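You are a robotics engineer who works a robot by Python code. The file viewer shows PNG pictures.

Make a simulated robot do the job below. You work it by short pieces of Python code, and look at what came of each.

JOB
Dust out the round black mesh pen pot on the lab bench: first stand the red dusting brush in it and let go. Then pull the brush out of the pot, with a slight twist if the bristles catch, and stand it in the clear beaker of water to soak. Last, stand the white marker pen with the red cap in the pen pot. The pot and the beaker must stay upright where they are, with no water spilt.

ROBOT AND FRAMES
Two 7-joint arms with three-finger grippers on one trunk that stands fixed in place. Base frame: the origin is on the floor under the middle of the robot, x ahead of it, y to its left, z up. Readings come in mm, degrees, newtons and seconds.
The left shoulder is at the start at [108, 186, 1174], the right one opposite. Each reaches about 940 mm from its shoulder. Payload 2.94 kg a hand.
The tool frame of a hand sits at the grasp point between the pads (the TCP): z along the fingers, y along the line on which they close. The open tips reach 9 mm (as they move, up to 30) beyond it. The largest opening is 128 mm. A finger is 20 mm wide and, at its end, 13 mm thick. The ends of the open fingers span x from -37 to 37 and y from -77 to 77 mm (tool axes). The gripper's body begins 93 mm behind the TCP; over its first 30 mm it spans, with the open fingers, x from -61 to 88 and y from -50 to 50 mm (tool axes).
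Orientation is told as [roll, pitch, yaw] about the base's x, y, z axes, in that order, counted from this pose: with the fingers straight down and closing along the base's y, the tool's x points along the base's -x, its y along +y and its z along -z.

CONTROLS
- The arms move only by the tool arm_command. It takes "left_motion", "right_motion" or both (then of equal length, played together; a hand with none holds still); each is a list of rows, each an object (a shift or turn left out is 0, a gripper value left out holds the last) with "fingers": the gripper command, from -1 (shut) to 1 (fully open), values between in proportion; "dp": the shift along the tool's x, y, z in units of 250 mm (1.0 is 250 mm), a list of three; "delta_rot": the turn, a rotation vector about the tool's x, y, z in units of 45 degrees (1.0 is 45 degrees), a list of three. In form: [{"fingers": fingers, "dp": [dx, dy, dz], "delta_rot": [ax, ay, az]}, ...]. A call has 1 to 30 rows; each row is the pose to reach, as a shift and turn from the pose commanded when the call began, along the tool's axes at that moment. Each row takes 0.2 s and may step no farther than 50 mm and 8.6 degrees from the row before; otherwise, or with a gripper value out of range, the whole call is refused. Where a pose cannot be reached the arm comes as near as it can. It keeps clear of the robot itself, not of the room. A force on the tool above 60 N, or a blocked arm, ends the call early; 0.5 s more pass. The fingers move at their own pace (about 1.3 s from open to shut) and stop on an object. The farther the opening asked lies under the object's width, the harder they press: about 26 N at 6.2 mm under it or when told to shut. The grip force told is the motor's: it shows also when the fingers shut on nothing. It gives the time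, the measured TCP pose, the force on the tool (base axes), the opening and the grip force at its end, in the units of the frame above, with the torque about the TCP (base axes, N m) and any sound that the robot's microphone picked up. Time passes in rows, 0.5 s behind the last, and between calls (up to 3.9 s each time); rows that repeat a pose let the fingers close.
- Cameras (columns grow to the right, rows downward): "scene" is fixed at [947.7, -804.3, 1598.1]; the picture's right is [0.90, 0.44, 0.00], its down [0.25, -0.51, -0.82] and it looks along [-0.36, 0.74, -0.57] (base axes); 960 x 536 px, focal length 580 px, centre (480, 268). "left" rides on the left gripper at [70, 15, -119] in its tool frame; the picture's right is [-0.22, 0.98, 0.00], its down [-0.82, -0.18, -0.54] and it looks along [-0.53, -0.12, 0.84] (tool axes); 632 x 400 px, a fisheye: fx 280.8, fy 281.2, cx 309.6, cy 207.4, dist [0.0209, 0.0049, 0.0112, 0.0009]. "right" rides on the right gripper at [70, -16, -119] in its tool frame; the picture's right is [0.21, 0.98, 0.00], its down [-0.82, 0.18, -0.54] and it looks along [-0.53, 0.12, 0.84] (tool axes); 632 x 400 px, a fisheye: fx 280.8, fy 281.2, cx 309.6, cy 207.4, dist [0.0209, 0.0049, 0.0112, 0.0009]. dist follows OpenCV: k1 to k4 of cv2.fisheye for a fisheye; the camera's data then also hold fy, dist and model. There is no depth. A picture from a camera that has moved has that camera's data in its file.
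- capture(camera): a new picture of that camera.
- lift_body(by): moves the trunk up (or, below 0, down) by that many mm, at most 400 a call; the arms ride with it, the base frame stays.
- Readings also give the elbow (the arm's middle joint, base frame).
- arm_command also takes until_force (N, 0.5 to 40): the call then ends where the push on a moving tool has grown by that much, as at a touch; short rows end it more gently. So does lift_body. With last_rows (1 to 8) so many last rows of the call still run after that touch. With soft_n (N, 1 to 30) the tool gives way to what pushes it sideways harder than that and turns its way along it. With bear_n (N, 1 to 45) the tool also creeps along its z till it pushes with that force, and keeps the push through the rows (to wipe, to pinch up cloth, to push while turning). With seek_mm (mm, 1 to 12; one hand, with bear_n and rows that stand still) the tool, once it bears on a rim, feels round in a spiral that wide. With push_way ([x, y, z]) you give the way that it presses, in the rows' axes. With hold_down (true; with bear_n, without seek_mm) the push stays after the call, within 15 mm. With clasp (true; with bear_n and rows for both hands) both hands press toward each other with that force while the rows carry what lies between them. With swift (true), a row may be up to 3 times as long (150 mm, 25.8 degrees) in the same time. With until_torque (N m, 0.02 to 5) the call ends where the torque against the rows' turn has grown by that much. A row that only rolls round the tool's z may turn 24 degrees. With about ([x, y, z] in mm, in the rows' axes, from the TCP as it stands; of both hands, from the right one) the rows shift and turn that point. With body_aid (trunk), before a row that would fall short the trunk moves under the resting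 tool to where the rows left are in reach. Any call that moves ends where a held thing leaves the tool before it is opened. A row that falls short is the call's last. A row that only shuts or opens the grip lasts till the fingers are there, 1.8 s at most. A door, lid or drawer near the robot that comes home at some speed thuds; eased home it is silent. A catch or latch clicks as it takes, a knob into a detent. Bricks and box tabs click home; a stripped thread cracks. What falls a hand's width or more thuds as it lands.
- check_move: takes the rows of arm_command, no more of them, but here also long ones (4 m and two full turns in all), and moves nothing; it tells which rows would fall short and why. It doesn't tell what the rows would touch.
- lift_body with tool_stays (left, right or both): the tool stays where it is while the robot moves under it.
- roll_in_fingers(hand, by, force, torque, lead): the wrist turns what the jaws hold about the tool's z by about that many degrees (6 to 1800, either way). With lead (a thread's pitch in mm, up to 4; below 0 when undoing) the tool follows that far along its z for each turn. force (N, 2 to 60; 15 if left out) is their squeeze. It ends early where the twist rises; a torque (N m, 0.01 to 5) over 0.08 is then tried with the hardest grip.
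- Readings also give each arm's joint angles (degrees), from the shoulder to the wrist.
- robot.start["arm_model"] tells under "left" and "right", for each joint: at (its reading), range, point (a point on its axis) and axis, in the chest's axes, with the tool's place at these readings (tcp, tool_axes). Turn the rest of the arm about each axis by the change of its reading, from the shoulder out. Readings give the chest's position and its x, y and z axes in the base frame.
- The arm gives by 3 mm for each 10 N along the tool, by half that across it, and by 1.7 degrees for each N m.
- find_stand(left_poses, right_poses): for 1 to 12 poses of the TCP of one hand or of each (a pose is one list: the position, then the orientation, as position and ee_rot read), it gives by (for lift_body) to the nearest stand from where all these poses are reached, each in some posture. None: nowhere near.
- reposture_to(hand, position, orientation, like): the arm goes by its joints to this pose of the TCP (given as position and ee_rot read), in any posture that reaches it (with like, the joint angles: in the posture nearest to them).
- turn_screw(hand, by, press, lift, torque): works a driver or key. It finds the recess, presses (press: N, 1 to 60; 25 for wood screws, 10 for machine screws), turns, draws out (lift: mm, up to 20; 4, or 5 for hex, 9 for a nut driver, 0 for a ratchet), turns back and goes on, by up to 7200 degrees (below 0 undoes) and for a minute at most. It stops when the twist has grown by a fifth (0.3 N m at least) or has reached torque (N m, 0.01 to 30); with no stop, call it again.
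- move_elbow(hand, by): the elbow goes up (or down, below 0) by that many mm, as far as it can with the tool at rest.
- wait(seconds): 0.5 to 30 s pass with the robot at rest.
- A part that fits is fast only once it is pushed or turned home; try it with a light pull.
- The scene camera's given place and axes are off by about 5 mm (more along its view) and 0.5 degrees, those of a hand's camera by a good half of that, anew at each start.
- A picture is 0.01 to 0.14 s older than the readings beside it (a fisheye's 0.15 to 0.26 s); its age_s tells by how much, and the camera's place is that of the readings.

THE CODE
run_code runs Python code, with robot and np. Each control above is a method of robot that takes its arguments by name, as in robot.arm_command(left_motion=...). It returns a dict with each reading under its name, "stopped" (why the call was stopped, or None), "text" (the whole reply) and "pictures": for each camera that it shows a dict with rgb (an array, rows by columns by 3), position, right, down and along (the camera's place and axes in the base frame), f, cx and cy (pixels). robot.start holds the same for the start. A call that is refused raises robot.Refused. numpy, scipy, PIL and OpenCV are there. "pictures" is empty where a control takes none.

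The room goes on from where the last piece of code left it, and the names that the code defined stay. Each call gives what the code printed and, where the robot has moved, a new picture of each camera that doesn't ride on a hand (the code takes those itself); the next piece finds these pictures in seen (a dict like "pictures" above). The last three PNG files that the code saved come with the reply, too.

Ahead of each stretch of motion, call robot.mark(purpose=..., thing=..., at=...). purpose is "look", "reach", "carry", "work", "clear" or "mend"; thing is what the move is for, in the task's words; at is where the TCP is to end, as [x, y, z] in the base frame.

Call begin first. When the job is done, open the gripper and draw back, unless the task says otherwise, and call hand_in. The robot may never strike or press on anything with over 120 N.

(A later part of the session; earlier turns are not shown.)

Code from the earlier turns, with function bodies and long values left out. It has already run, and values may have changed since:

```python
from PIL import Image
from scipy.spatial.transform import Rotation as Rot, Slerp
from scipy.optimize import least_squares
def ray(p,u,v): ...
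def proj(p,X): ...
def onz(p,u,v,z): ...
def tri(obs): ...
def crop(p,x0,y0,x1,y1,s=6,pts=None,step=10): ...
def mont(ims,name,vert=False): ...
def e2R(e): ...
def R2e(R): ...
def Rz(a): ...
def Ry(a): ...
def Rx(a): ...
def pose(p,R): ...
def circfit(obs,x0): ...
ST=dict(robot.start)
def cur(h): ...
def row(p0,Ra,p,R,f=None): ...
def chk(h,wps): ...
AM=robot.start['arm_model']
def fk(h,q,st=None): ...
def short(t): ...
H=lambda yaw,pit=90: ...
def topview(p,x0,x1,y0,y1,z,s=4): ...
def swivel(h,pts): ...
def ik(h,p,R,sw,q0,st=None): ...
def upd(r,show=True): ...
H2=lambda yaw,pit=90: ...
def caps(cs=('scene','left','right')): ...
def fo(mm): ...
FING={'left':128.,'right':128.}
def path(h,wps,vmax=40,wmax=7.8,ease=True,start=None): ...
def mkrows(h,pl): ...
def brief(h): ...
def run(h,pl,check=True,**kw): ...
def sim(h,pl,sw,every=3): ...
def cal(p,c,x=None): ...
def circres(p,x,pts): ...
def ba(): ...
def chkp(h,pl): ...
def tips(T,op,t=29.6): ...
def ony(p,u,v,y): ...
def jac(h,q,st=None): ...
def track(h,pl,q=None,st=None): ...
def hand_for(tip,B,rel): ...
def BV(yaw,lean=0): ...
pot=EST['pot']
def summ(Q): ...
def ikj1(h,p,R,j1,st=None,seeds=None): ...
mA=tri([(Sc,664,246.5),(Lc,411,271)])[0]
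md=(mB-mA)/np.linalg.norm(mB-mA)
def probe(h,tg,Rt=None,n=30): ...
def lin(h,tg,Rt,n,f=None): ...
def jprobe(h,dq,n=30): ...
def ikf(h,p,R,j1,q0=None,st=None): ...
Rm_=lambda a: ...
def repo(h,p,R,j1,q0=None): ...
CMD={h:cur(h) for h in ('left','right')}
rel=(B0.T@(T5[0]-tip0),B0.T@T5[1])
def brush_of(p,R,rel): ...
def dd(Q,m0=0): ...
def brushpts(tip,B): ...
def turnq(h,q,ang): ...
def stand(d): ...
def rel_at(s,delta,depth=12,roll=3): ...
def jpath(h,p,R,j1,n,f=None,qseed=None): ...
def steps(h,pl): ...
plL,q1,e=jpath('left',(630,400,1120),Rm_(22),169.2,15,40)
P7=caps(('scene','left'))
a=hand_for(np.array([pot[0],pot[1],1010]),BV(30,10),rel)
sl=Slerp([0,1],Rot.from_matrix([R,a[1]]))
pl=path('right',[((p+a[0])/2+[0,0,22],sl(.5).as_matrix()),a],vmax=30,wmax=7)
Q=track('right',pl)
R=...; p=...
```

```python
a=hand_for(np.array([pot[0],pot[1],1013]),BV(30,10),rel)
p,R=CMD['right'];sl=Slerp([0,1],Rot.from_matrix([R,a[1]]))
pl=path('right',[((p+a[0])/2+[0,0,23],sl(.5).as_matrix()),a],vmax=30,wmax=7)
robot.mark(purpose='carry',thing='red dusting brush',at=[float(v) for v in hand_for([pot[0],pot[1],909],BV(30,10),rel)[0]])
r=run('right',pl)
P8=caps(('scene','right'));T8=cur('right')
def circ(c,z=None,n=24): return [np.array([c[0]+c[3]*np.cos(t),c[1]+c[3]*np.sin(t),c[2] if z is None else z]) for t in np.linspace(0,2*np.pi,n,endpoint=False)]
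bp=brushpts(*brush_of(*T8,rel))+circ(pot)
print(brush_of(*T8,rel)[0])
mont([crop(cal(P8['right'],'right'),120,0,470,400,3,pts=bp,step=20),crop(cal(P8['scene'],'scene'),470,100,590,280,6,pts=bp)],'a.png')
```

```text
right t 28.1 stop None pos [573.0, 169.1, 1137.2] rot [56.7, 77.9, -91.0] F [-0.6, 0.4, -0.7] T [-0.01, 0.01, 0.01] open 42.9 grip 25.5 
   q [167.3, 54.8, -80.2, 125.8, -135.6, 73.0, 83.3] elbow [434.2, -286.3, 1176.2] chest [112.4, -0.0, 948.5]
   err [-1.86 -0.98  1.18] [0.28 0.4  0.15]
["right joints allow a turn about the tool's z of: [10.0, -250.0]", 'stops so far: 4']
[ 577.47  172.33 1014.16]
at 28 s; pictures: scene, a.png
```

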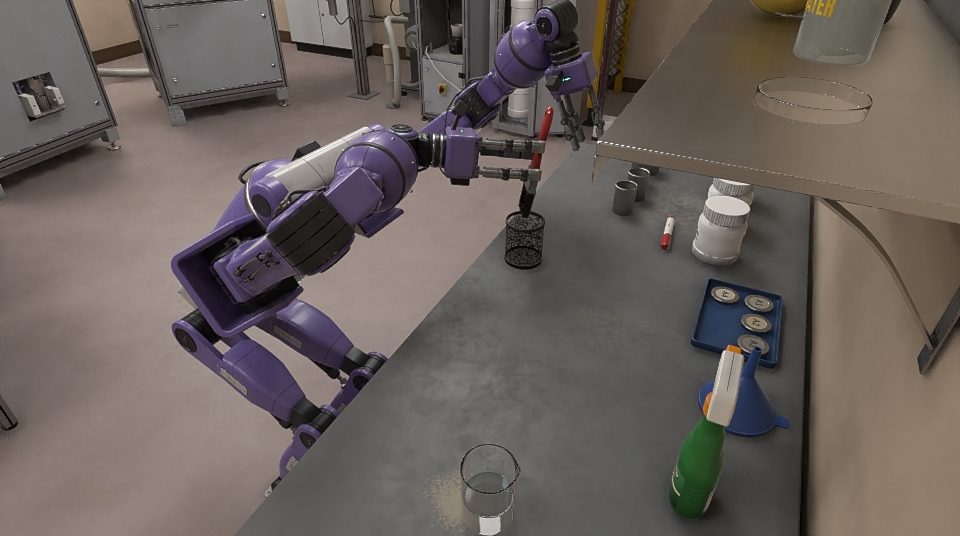

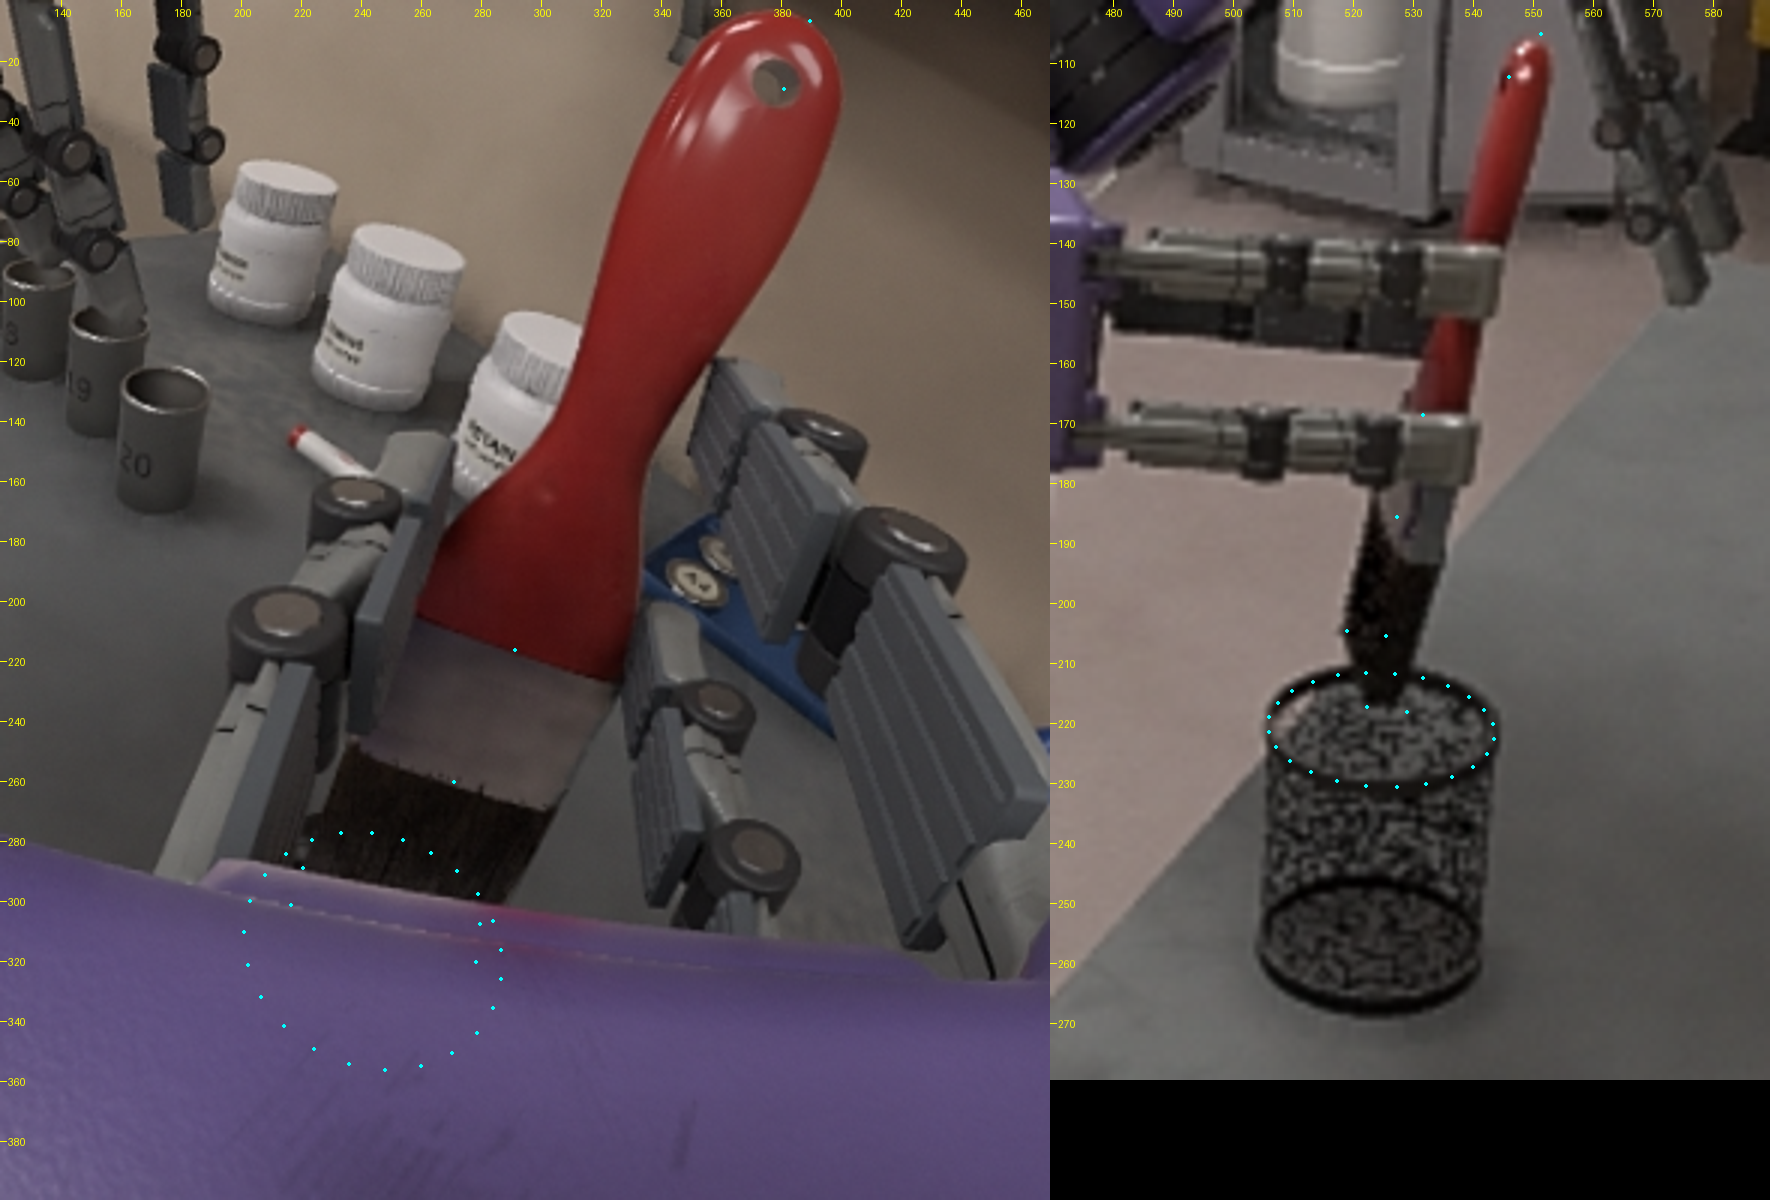

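```python
turnq('right',ST['right_joint angles'],10)
q=np.array(ST['right_joint angles']);t,Rr,_=jac('right',q)
ql=np.array(ST['left_joint angles']);tl,Rl,_=jac('left',ql)
for d in range(20,121,20):
    q=track('right',[(t-[0,0,d],Rr,None)],q,stand(d))[-1];ql=track('left',[(tl-[0,0,d],Rl,None)],ql,stand(d))[-1]
    print(d,q.round(1),ql.round(1));q=q[:7];ql=ql[:7]
print(jac('left',np.array(ST['left_joint angles']),stand(105))[0])
b=hand_for(np.array([pot[0],pot[1],909]),BV(30,10),rel)
pl=path('right',[b],vmax=20);print(track('right',pl).round(1));print(chkp('right',pl))
Rm=Rm_(12);pm=mA+md*28+[0,0,-4]-30*Rm[:,2]
pl=path('left',[(pm+[-30,0,60],Rm_(14)),(pm,Rm)],vmax=15);print(track('left',pl)[:,0].round(0));print(chkp('left',pl))
```

```text
[167.3, 54.8, -80.2, 125.8, -135.6, 73.0, 83.3] 10 
    ok [ 165.2    54.46  -77.77  125.77 -135.89   74.35   91.85    0.09] 
    no [ 163.1    54.03  -75.33  125.74 -136.23   75.7   100.39    0.1 ]
20 [ 168.2   54.7  -79.8  126.3 -135.5   73.9   83.4    0.1] [ 165.1   93.7  -73.6   80.7   94.2 -115.   116.6    0.1]
40 [ 169.2   54.5  -79.5  126.9 -135.3   74.8   83.4    0.1] [ 168.    94.4  -75.6   81.6   94.7 -115.   117.     0. ]
60 [ 169.5   54.3  -78.4  127.3 -135.2   76.1   83.     0.1] [ 169.5   95.1  -76.1   82.7   94.9 -115.   117.5    2.7]
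80 [ 169.5   53.9  -77.   127.8 -135.2   77.6   82.4    0. ] [ 169.5   95.8  -75.    84.    94.8 -115.   118.1    7.8]
100 [ 169.5   53.5  -75.5  128.3 -135.2   79.2   81.9    0. ] [ 169.5   96.6  -74.    85.3   94.8 -115.   118.6   12.8]
120 [ 169.5   53.   -74.1  128.7 -135.3   80.7   81.3    0. ] [ 169.5   97.3  -72.9   86.6   94.8 -115.   119.2   17.7]
[666.26 400.35 970.78]
[[ 166.8   54.4  -80.7  126.5 -136.9   73.5   83.9    0. ]
 [ 165.9   54.2  -81.3  127.6 -138.6   74.1   85.1    0. ]
 [ 164.5   53.7  -82.2  129.2 -141.1   75.1   86.9    0. ]
 [ 163.1   53.2  -83.2  130.6 -143.6   76.2   88.6    0. ]
 [ 161.6   52.6  -84.3  132.  -146.2   77.3   90.2    0. ]
 [ 160.    51.9  -85.5  133.1 -148.9   78.4   91.7    0. ]
 [ 159.    51.4  -86.3  133.8 -150.7   79.2   92.6    0. ]
 [ 158.4   51.2  -86.7  134.2 -151.6   79.6   93.     0.2]]
every row is in reach
[163. 162. 162. 161. 160. 159. 158. 157. 156. 155. 154. 153. 152. 151.
 150. 149. 149. 148. 146. 145. 144. 144.]
left hand would fall short: row 19 (row 19: the arm would meet the robot's body; short by 14.0 mm and 0.0 degrees; the last pose is in reach with the trunk moved by 50.0 mm; with body_aid the robot looks for a place from which the rows are in reach)
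at 28 s; pictures: scene
```

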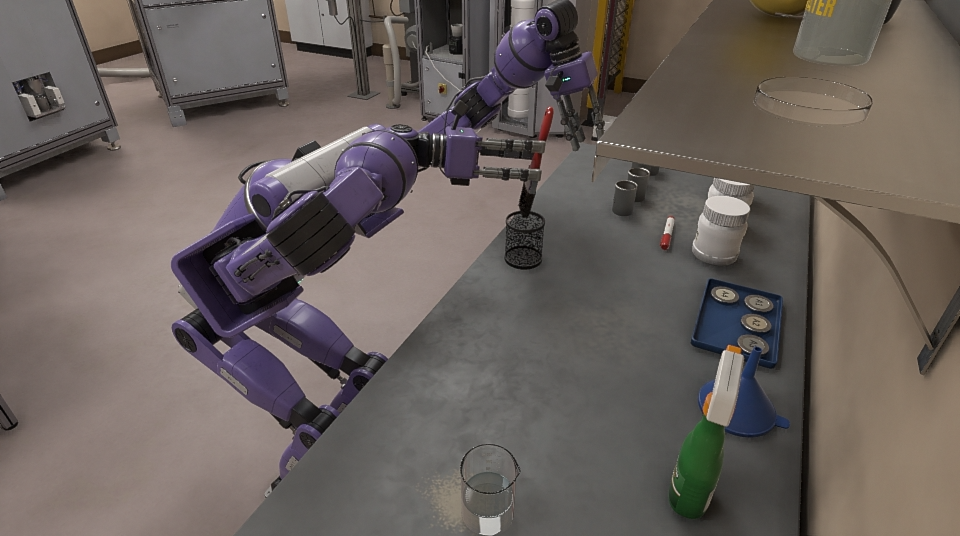

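```python
r=upd(robot.lift_body(by=-70,until_force=5),False);brief('right');brief('left')
print([l for l in r['text'].split('\n') if not l.startswith(('left_','right_','time'))])
CMD={h:cur(h) for h in ('left','right')}
def lookR(rel,c=pot,box=(470,120,590,280),name='a.png'):
    P=caps(('scene','right'));T=cur('right')
    bp=brushpts(*brush_of(*T,rel))+circ(c)
    print('tip',brush_of(*T,rel)[0],'axis',brush_of(*T,rel)[1][:,0])
    mont([crop(cal(P['right'],'right'),120,0,470,340,3,pts=bp,step=20),crop(cal(P['scene'],'scene'),*box,6,pts=bp)],name)
    return P,T
P9,T9=lookR(rel)
```

```text
right t 33.0 stop None pos [574.5, 168.9, 1065.3] rot [58.7, 78.0, -89.2] F [-0.4, 1.1, -0.8] T [-0.02, 0.0, 0.02] open 42.9 grip 25.9 
   q [165.3, 52.7, -71.4, 127.7, -135.7, 80.9, 79.3] elbow [479.5, -274.7, 1075.0] chest [134.7, -0.1, 874.4]
left t 33.0 stop None pos [646.0, 400.3, 1030.5] rot [-20.8, 0.1, 94.7] F [0.9, 0.0, 0.6] T [0.02, 0.03, -0.01] open 39.3 grip 0.0 
   q [168.4, 94.6, -75.9, 82.0, 94.6, -114.7, 117.2] elbow [338.2, 487.1, 1018.1] chest [134.7, -0.1, 874.4]
['trunk travel left (down, up): [-83.0, 464.0]', 'chest position: [134.7, -0.1, 874.4]', 'chest axes: [[0.6958, 0.0, -0.7182], [0.0, 1.0, 0.0], [0.7182, 0.0, 0.6958]]', 'stops so far: 4', 'the left hand was carried 18.0 mm aside']
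tip [579.87 172.33 942.3 ] axis [0.15 0.08 0.99]
at 33 s; pictures: scene, a.png
```

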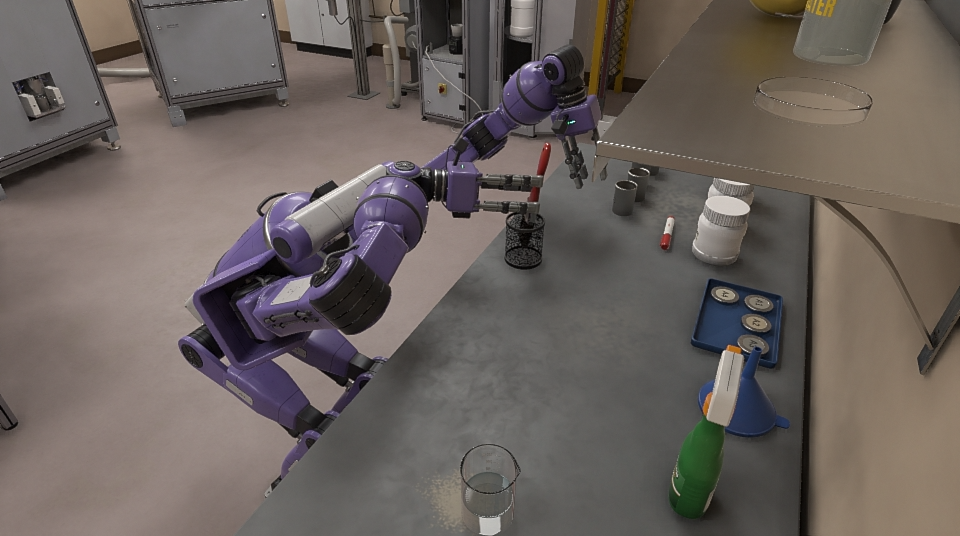

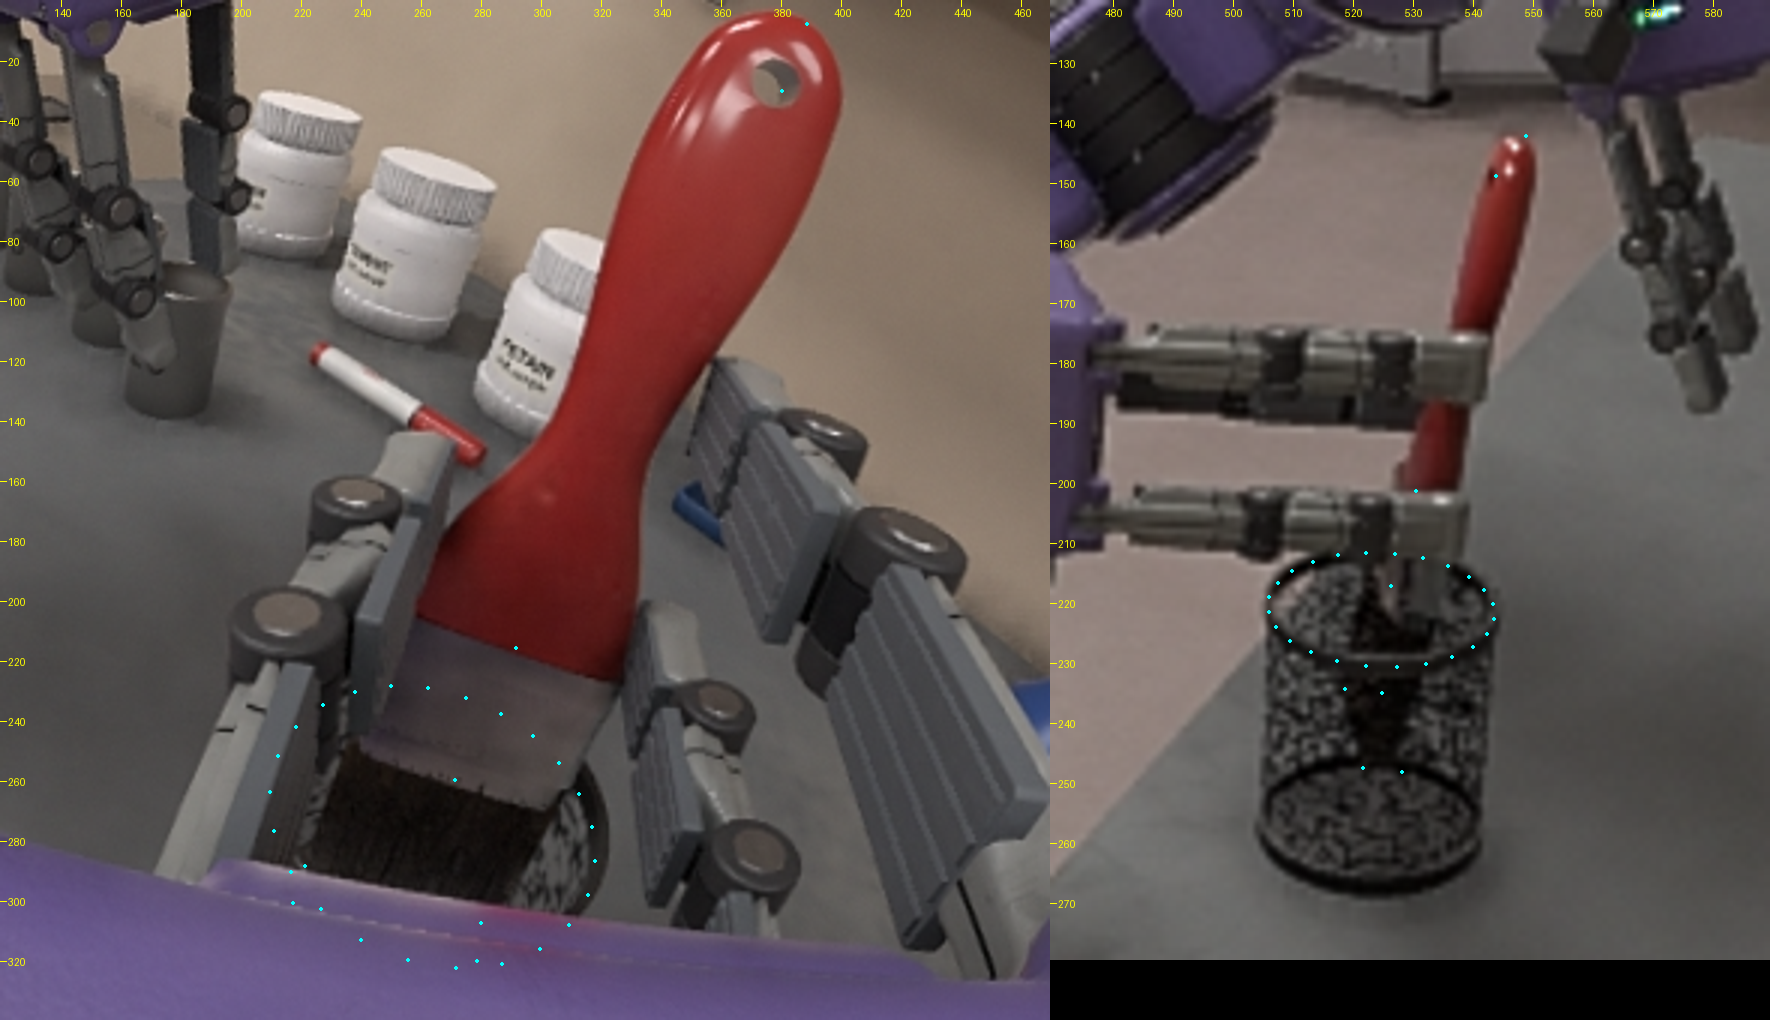

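```python
p,R=cur('right')
low=min((p+R@np.array(q))[2] for q in [(-37,21.5,30),(-39,26,5),(-39,26,-25)]);print('finger low',low)
dz=low-998.5;print(dz)
r=run('right',lin('right',p+[0.5,-1,-dz],R,4),until_force=4)
P10,T10=lookR(rel)
```

```text
finger low 1029.687633436261
31.187633436260967
right t 34.7 stop None pos [576.2, 167.4, 1034.6] rot [58.7, 78.0, -89.0] F [0.2, 0.0, -0.2] T [-0.02, -0.01, 0.01] open 42.9 grip 25.8 
   q [162.9, 52.6, -72.9, 131.0, -139.4, 82.3, 81.9] elbow [488.4, -275.2, 1059.8] chest [133.7, 0.2, 871.4]
   err [ 1.2  -0.5   0.49] [-0.   0.   0.2]
["right joints allow a turn about the tool's z of: [10.0, -250.0]", 'stops so far: 4']
tip [581.56 170.85 911.6 ] axis [0.15 0.08 0.99]
at 35 s; pictures: scene, a.png
```

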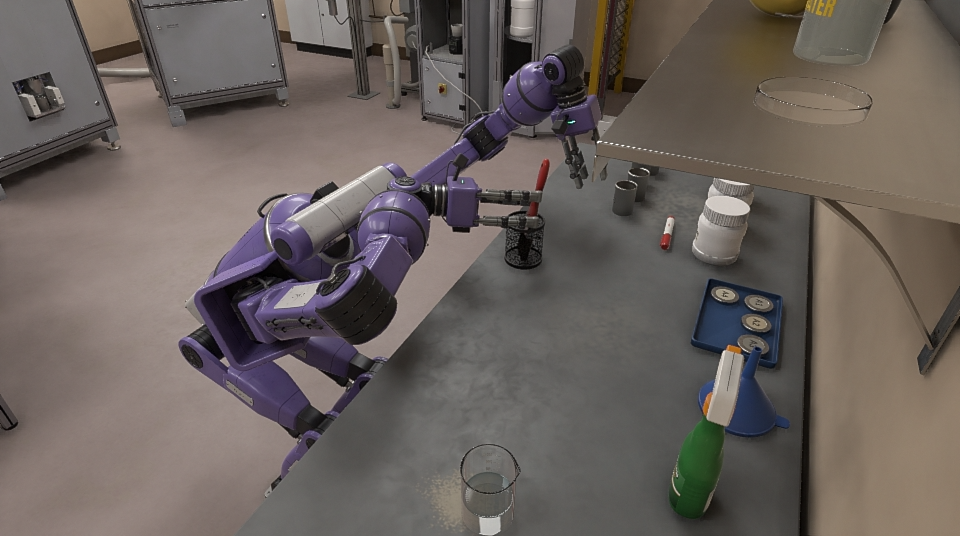

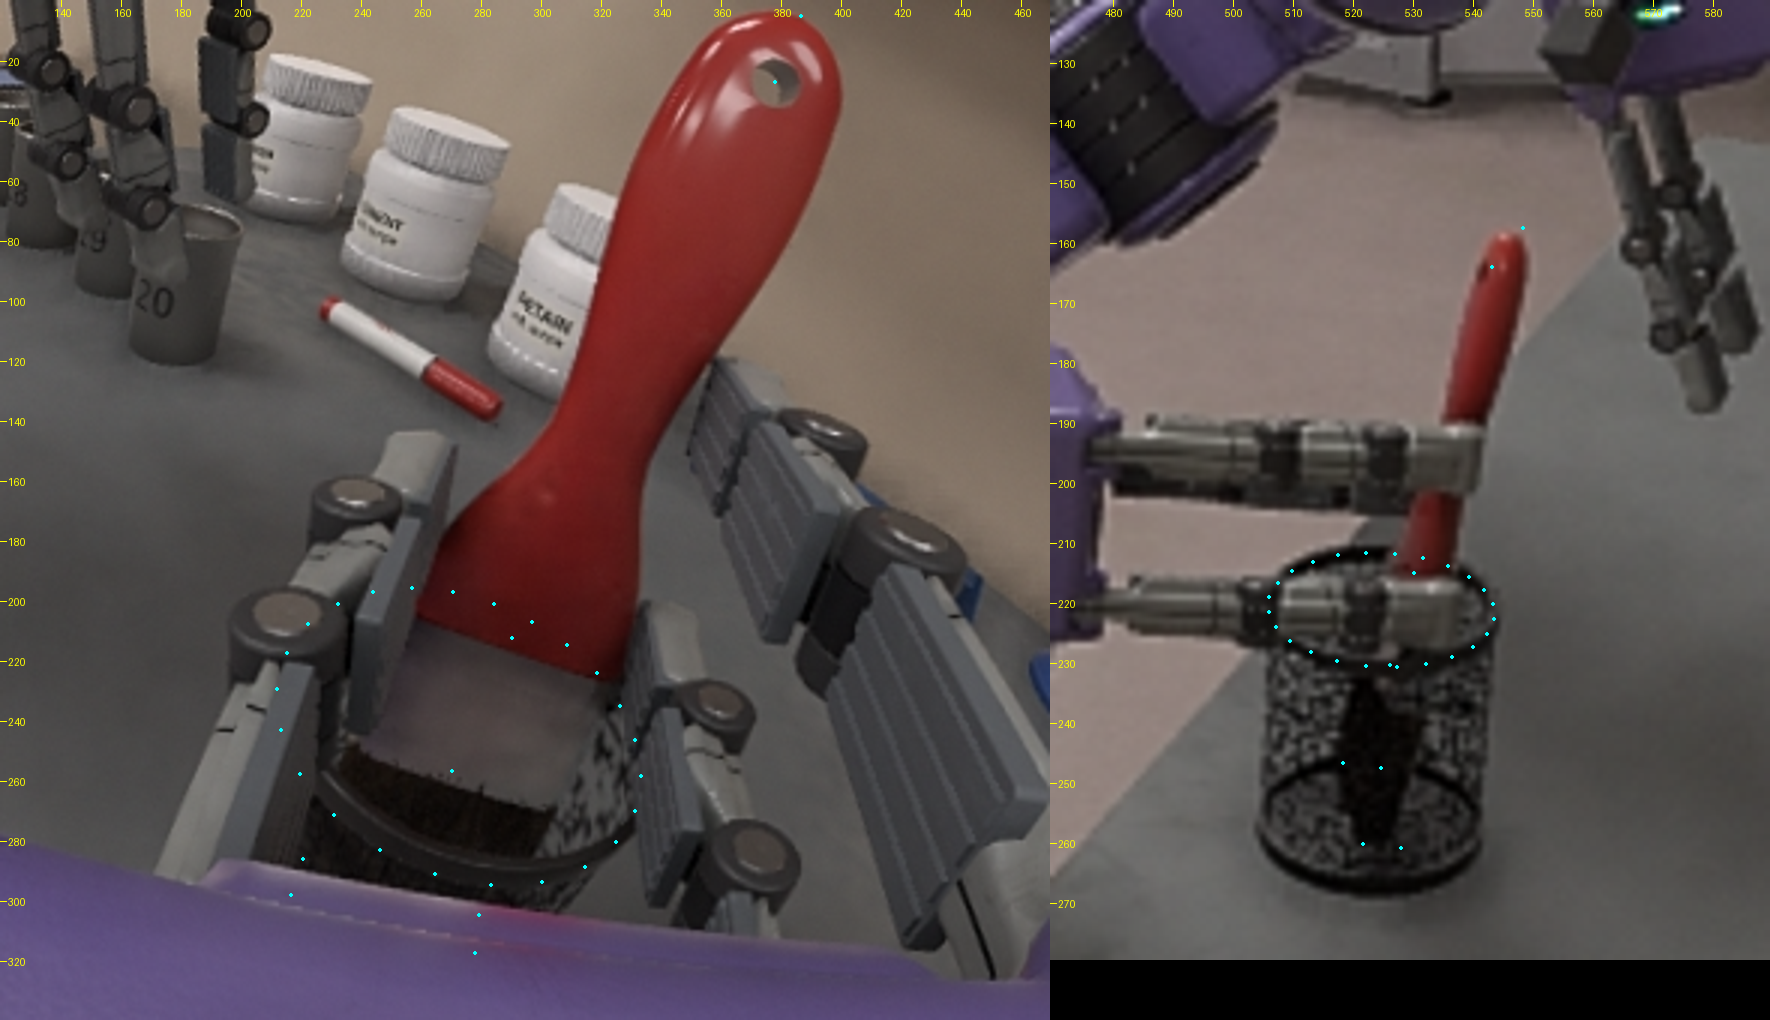

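```python
p,R=CMD['right']
r2=rel_at(172,0)
g=hand_for([pot[0],pot[1],902],BV(30,13),r2)
back=(g[0]-g[1][:,2]*50,g[1])
robot.mark(purpose='clear',thing='red dusting brush',at=[float(v) for v in back[0]])
r=run('right',[(p,R,48),(p,R,60),(p,R,84)])
P11,T11=lookR(rel)
pl=path('right',[(p+[0,0,14]-R[:,2]*8,R),back],vmax=15);print(back[0],track('right',pl).round(1),chkp('right',pl))
```

```text
right t 36.3 stop None pos [576.1, 167.7, 1034.5] rot [58.7, 78.0, -89.0] F [0.0, 0.2, 0.9] T [0.01, -0.01, 0.01] open 83.6 grip 0.0 
   q [162.9, 52.5, -72.9, 131.0, -139.5, 82.3, 81.9] elbow [489.3, -276.0, 1056.7] chest [133.7, 0.2, 871.4]
   err [ 1.1  -0.2   0.39] [-0.   0.   0.2]
["right joints allow a turn about the tool's z of: [10.0, -250.0]", 'stops so far: 4']
tip [581.46 171.15 911.5 ] axis [0.15 0.08 0.99]
[ 561.38  161.84 1083.54] [[ 163.3   52.6  -72.6  130.8 -138.8   82.3   81.7    0.1]
 [ 164.1   53.   -71.9  130.6 -137.5   82.4   81.2    0. ]
 [ 165.5   52.9  -70.2  128.9 -133.    82.9   81.1    0. ]
 [ 166.9   52.5  -68.4  126.3 -127.8   83.5   81.1    0. ]
 [ 167.8   52.2  -67.2  124.3 -124.6   83.9   81.     0. ]
 [ 168.2   52.   -66.7  123.2 -123.    84.1   80.9    0. ]] every row is in reach
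at 36 s; pictures: scene, a.png
```

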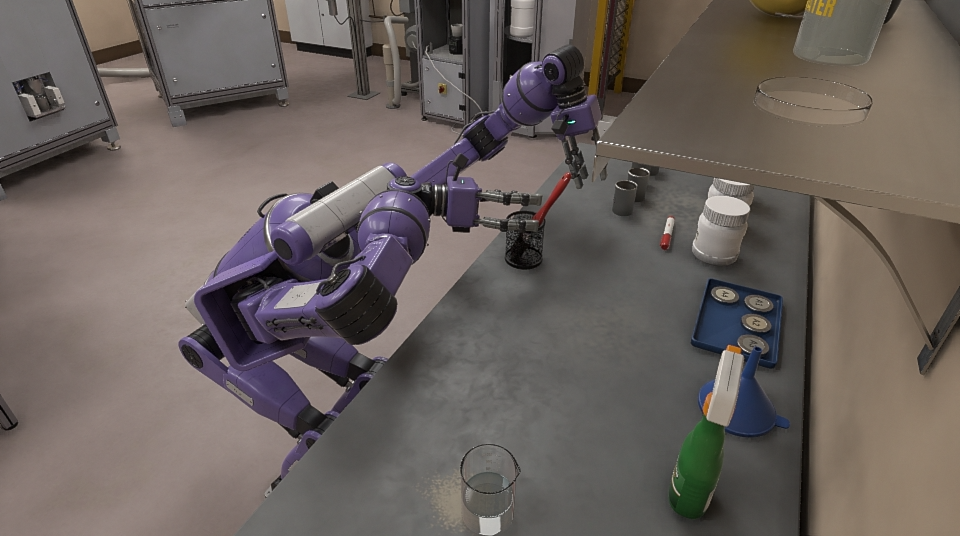

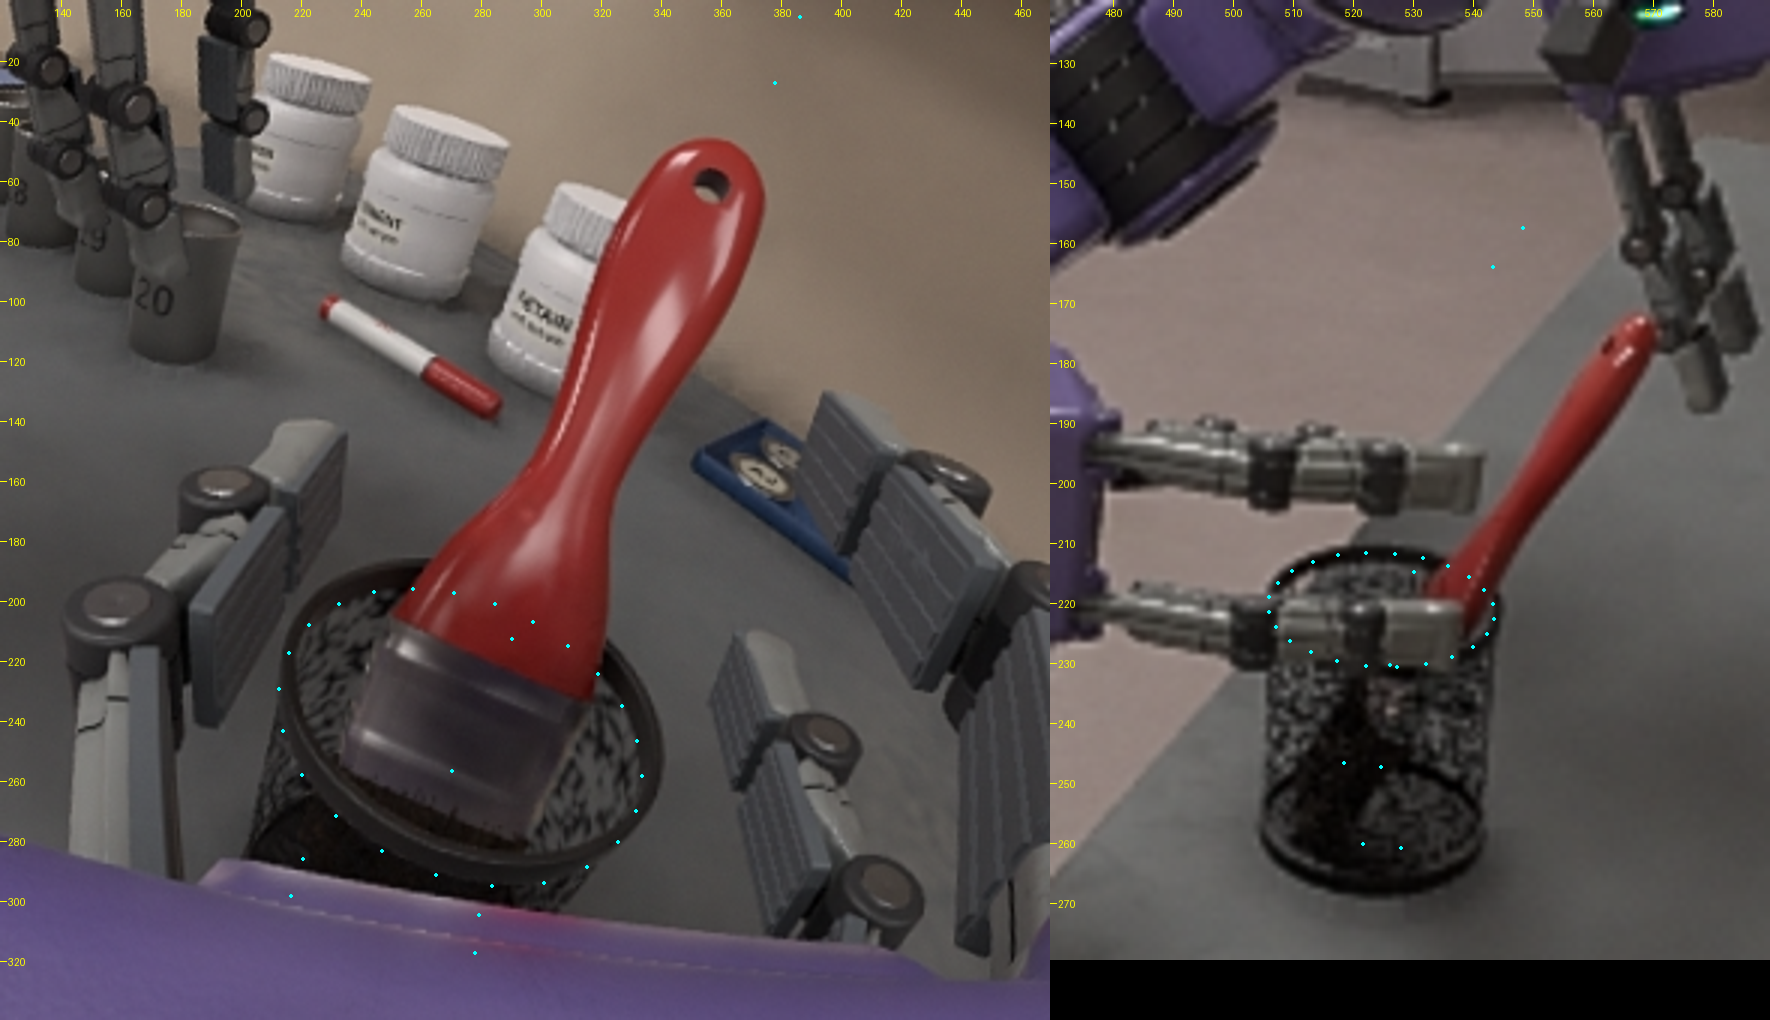

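```python
P11=caps(('scene','right'))
def fitbrush(obs,tip,B):
    def f(x):
        t=tip+x[:3];BB=B@Rot.from_rotvec(x[3:]/100).as_matrix()
        return np.concatenate([w*(proj(p,t+BB@np.array(q,float))[0]-uv) for p,q,uv,w in obs]+[x*0.01])
    s=least_squares(f,np.zeros(6));print(s.fun[:-6].round(1))
    return tip+s.x[:3],B@Rot.from_rotvec(s.x[3:]/100).as_matrix()
Rc=cal(P11['right'],'right');Sc=cal(P11['scene'],'scene')
bt,BB=fitbrush([(Rc,(211.3,0,6.5),(356,60.8),1),(Sc,(211.3,0,6.5),(562.8,177),2),(Rc,(96,0,6.5),(283,221),1),(Rc,(95.5,23.7,2),(250.5,205.5),1),(Rc,(95.5,-23.7,2),(316.5,232),1),(Rc,(58.5,0,6.5),(263,268),.5),(Sc,(0,0,0),(514.5,255.5),.7),(Sc,(142,0,0),(548.5,200.5),1.5)],np.array([565,165,903.]),BV(30,27))
print(bt,BB,np.degrees(np.arccos(BB[2,0])),np.degrees(np.arctan2(BB[1,0],BB[0,0])),np.degrees(np.arctan2(-BB[0,1],BB[1,1])))
pot2,e=circfit([(Rc,[(215,218),(226,196),(250,187.5),(225,256),(255,279),(290,288.5),(322,280),(336,255),(329,224)]),(Sc,[(506.7,220.5),(524.5,211.5),(543.7,221),(512.5,214)])],pot);print(pot2,e)
bp=brushpts(bt,BB)+circ(pot2)
mont([crop(Rc,120,0,470,340,3,pts=bp,step=20),crop(Sc,470,140,590,280,7,pts=bp)],'a.png')
for delta in [-10,0]:
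    r2=rel_at(174,delta,14)
    g=hand_for(bt,BB,r2);pre=(g[0]-g[1][:,2]*45,g[1]);p,R=CMD['right']
    pl=path('right',[(p+[0,0,18],R),pre,g],vmax=15);print(g[0],track('right',pl).round(1),chkp('right',pl))
```

```text
[ 0.1  0.   0.4 -2.6  0.9 -1.1  0.2 -0.2 -1.2 -0.2 -0.1  0.2 -1.3 -0.2
 -1.8  5.6]
[560.51 163.35 905.99] [[ 0.42 -0.47 -0.77]
 [ 0.2   0.88 -0.43]
 [ 0.89  0.03  0.46]] 27.6645857111666 24.96991132226994 28.318947171955866
[582.91 174.45 995.78  40.1 ] 1.1515319897748542
[ 622.06  191.01 1064.33] [[ 163.2   52.5  -72.7  130.3 -138.9   82.1   81.4    0.1]
 [ 163.9   52.7  -72.1  129.4 -137.7   81.7   80.6    0. ]
 [ 165.6   52.1  -70.2  125.9 -131.4   82.    79.9    0.1]
 [ 167.2   51.   -68.2  120.3 -123.4   82.7   79.1    0. ]
 [ 167.5   50.1  -67.5  116.9 -119.8   83.    78.7    0.1]
 [ 167.    49.6  -68.   115.5 -120.6   82.1   78.     0. ]
 [ 166.2   48.8  -68.8  113.9 -121.9   81.    77.4    0. ]
 [ 165.5   48.1  -69.5  112.9 -123.1   80.1   77.2    0. ]
 [ 165.    47.7  -69.9  112.4 -123.8   79.6   77.2    0.1]] every row is in reach
[ 622.92  191.39 1066.58] [[ 163.3   52.5  -72.7  130.3 -138.9   82.1   81.4    0.1]
 [ 164.    52.7  -72.1  129.4 -137.7   81.6   80.5    0. ]
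 [ 165.9   52.3  -70.1  125.5 -129.9   81.5   78.5    0. ]
 [ 168.    51.3  -68.1  119.2 -120.1   82.    75.5    0. ]
 [ 169.4   49.7  -66.7  112.3 -111.8   83.2   72.3    0. ]
 [ 169.5   48.2  -65.7  107.6 -107.4   84.6   70.3    0. ]
 [ 169.    47.7  -66.2  106.5 -108.2   83.8   69.7    0. ]
 [ 168.1   46.9  -67.   105.4 -109.5   82.7   69.3    0. ]
 [ 167.2   46.3  -67.7  104.7 -110.6   81.8   69.2    0. ]
 [ 166.8   46.   -68.1  104.5 -111.2   81.3   69.3    0.1]] every row is in reach
at 36 s; pictures: scene, a.png
```

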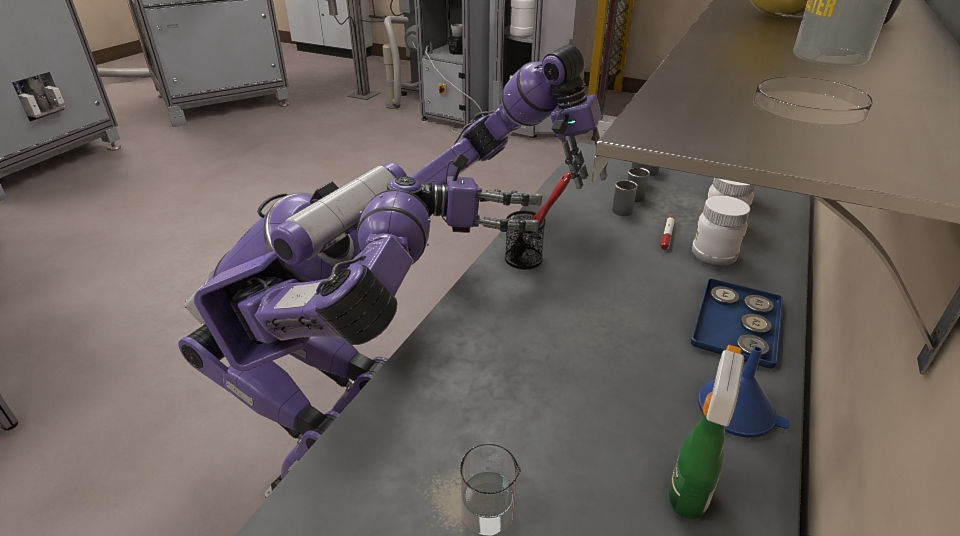

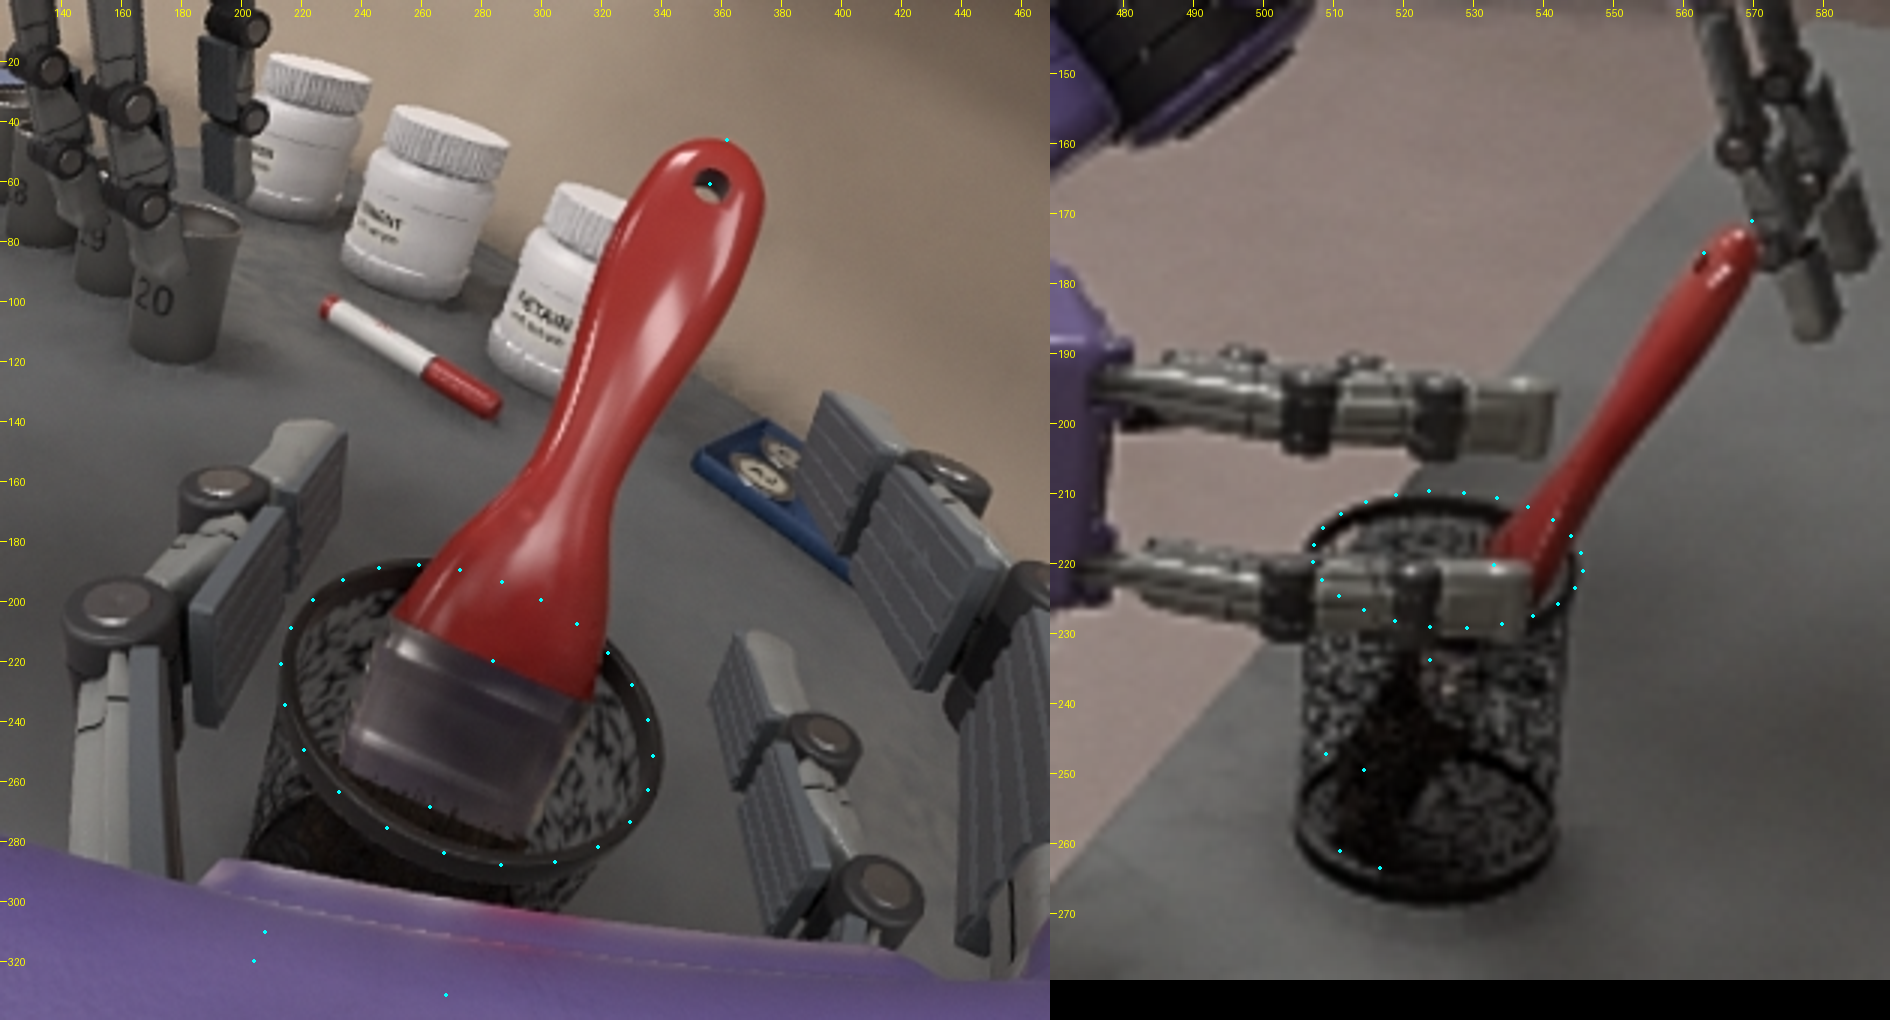

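```python
r2=rel_at(174,0,14)
g=hand_for(bt,BB,r2);pre=(g[0]-g[1][:,2]*55,g[1]);p,R=CMD['right']
robot.mark(purpose='clear',thing='red dusting brush',at=[float(v) for v in pre[0]])
r=run('right',path('right',[(p+[0,0,18],R,84),(pre[0],pre[1],70)],vmax=15,wmax=6))
P12=caps(('scene','right'));T12=cur('right')
Rc12=cal(P12['right'],'right');Sc12=cal(P12['scene'],'scene')
bp=brushpts(bt,BB)+circ(pot2)
mont([crop(Rc12,120,0,470,340,3,pts=bp,step=20),crop(Sc12,470,140,590,280,7,pts=bp+tips(T12,70,28))],'a.png')
```

```text
right t 38.3 stop None pos [580.8, 167.1, 1094.3] rot [1.9, 62.1, -148.4] F [0.1, 1.2, 0.3] T [0.02, 0.0, 0.0] open 70.5 grip 0.0 
   q [161.7, 43.9, -52.9, 108.1, -112.0, 95.1, 67.1] elbow [495.6, -223.1, 1061.3] chest [133.6, 0.1, 871.6]
   err [ 0.41 -0.49  2.24] [-0.13  0.25  0.21]
["right joints allow a turn about the tool's z of: [10.0, -240.0]", 'stops so far: 4']
at 38 s; pictures: scene, a.png
```

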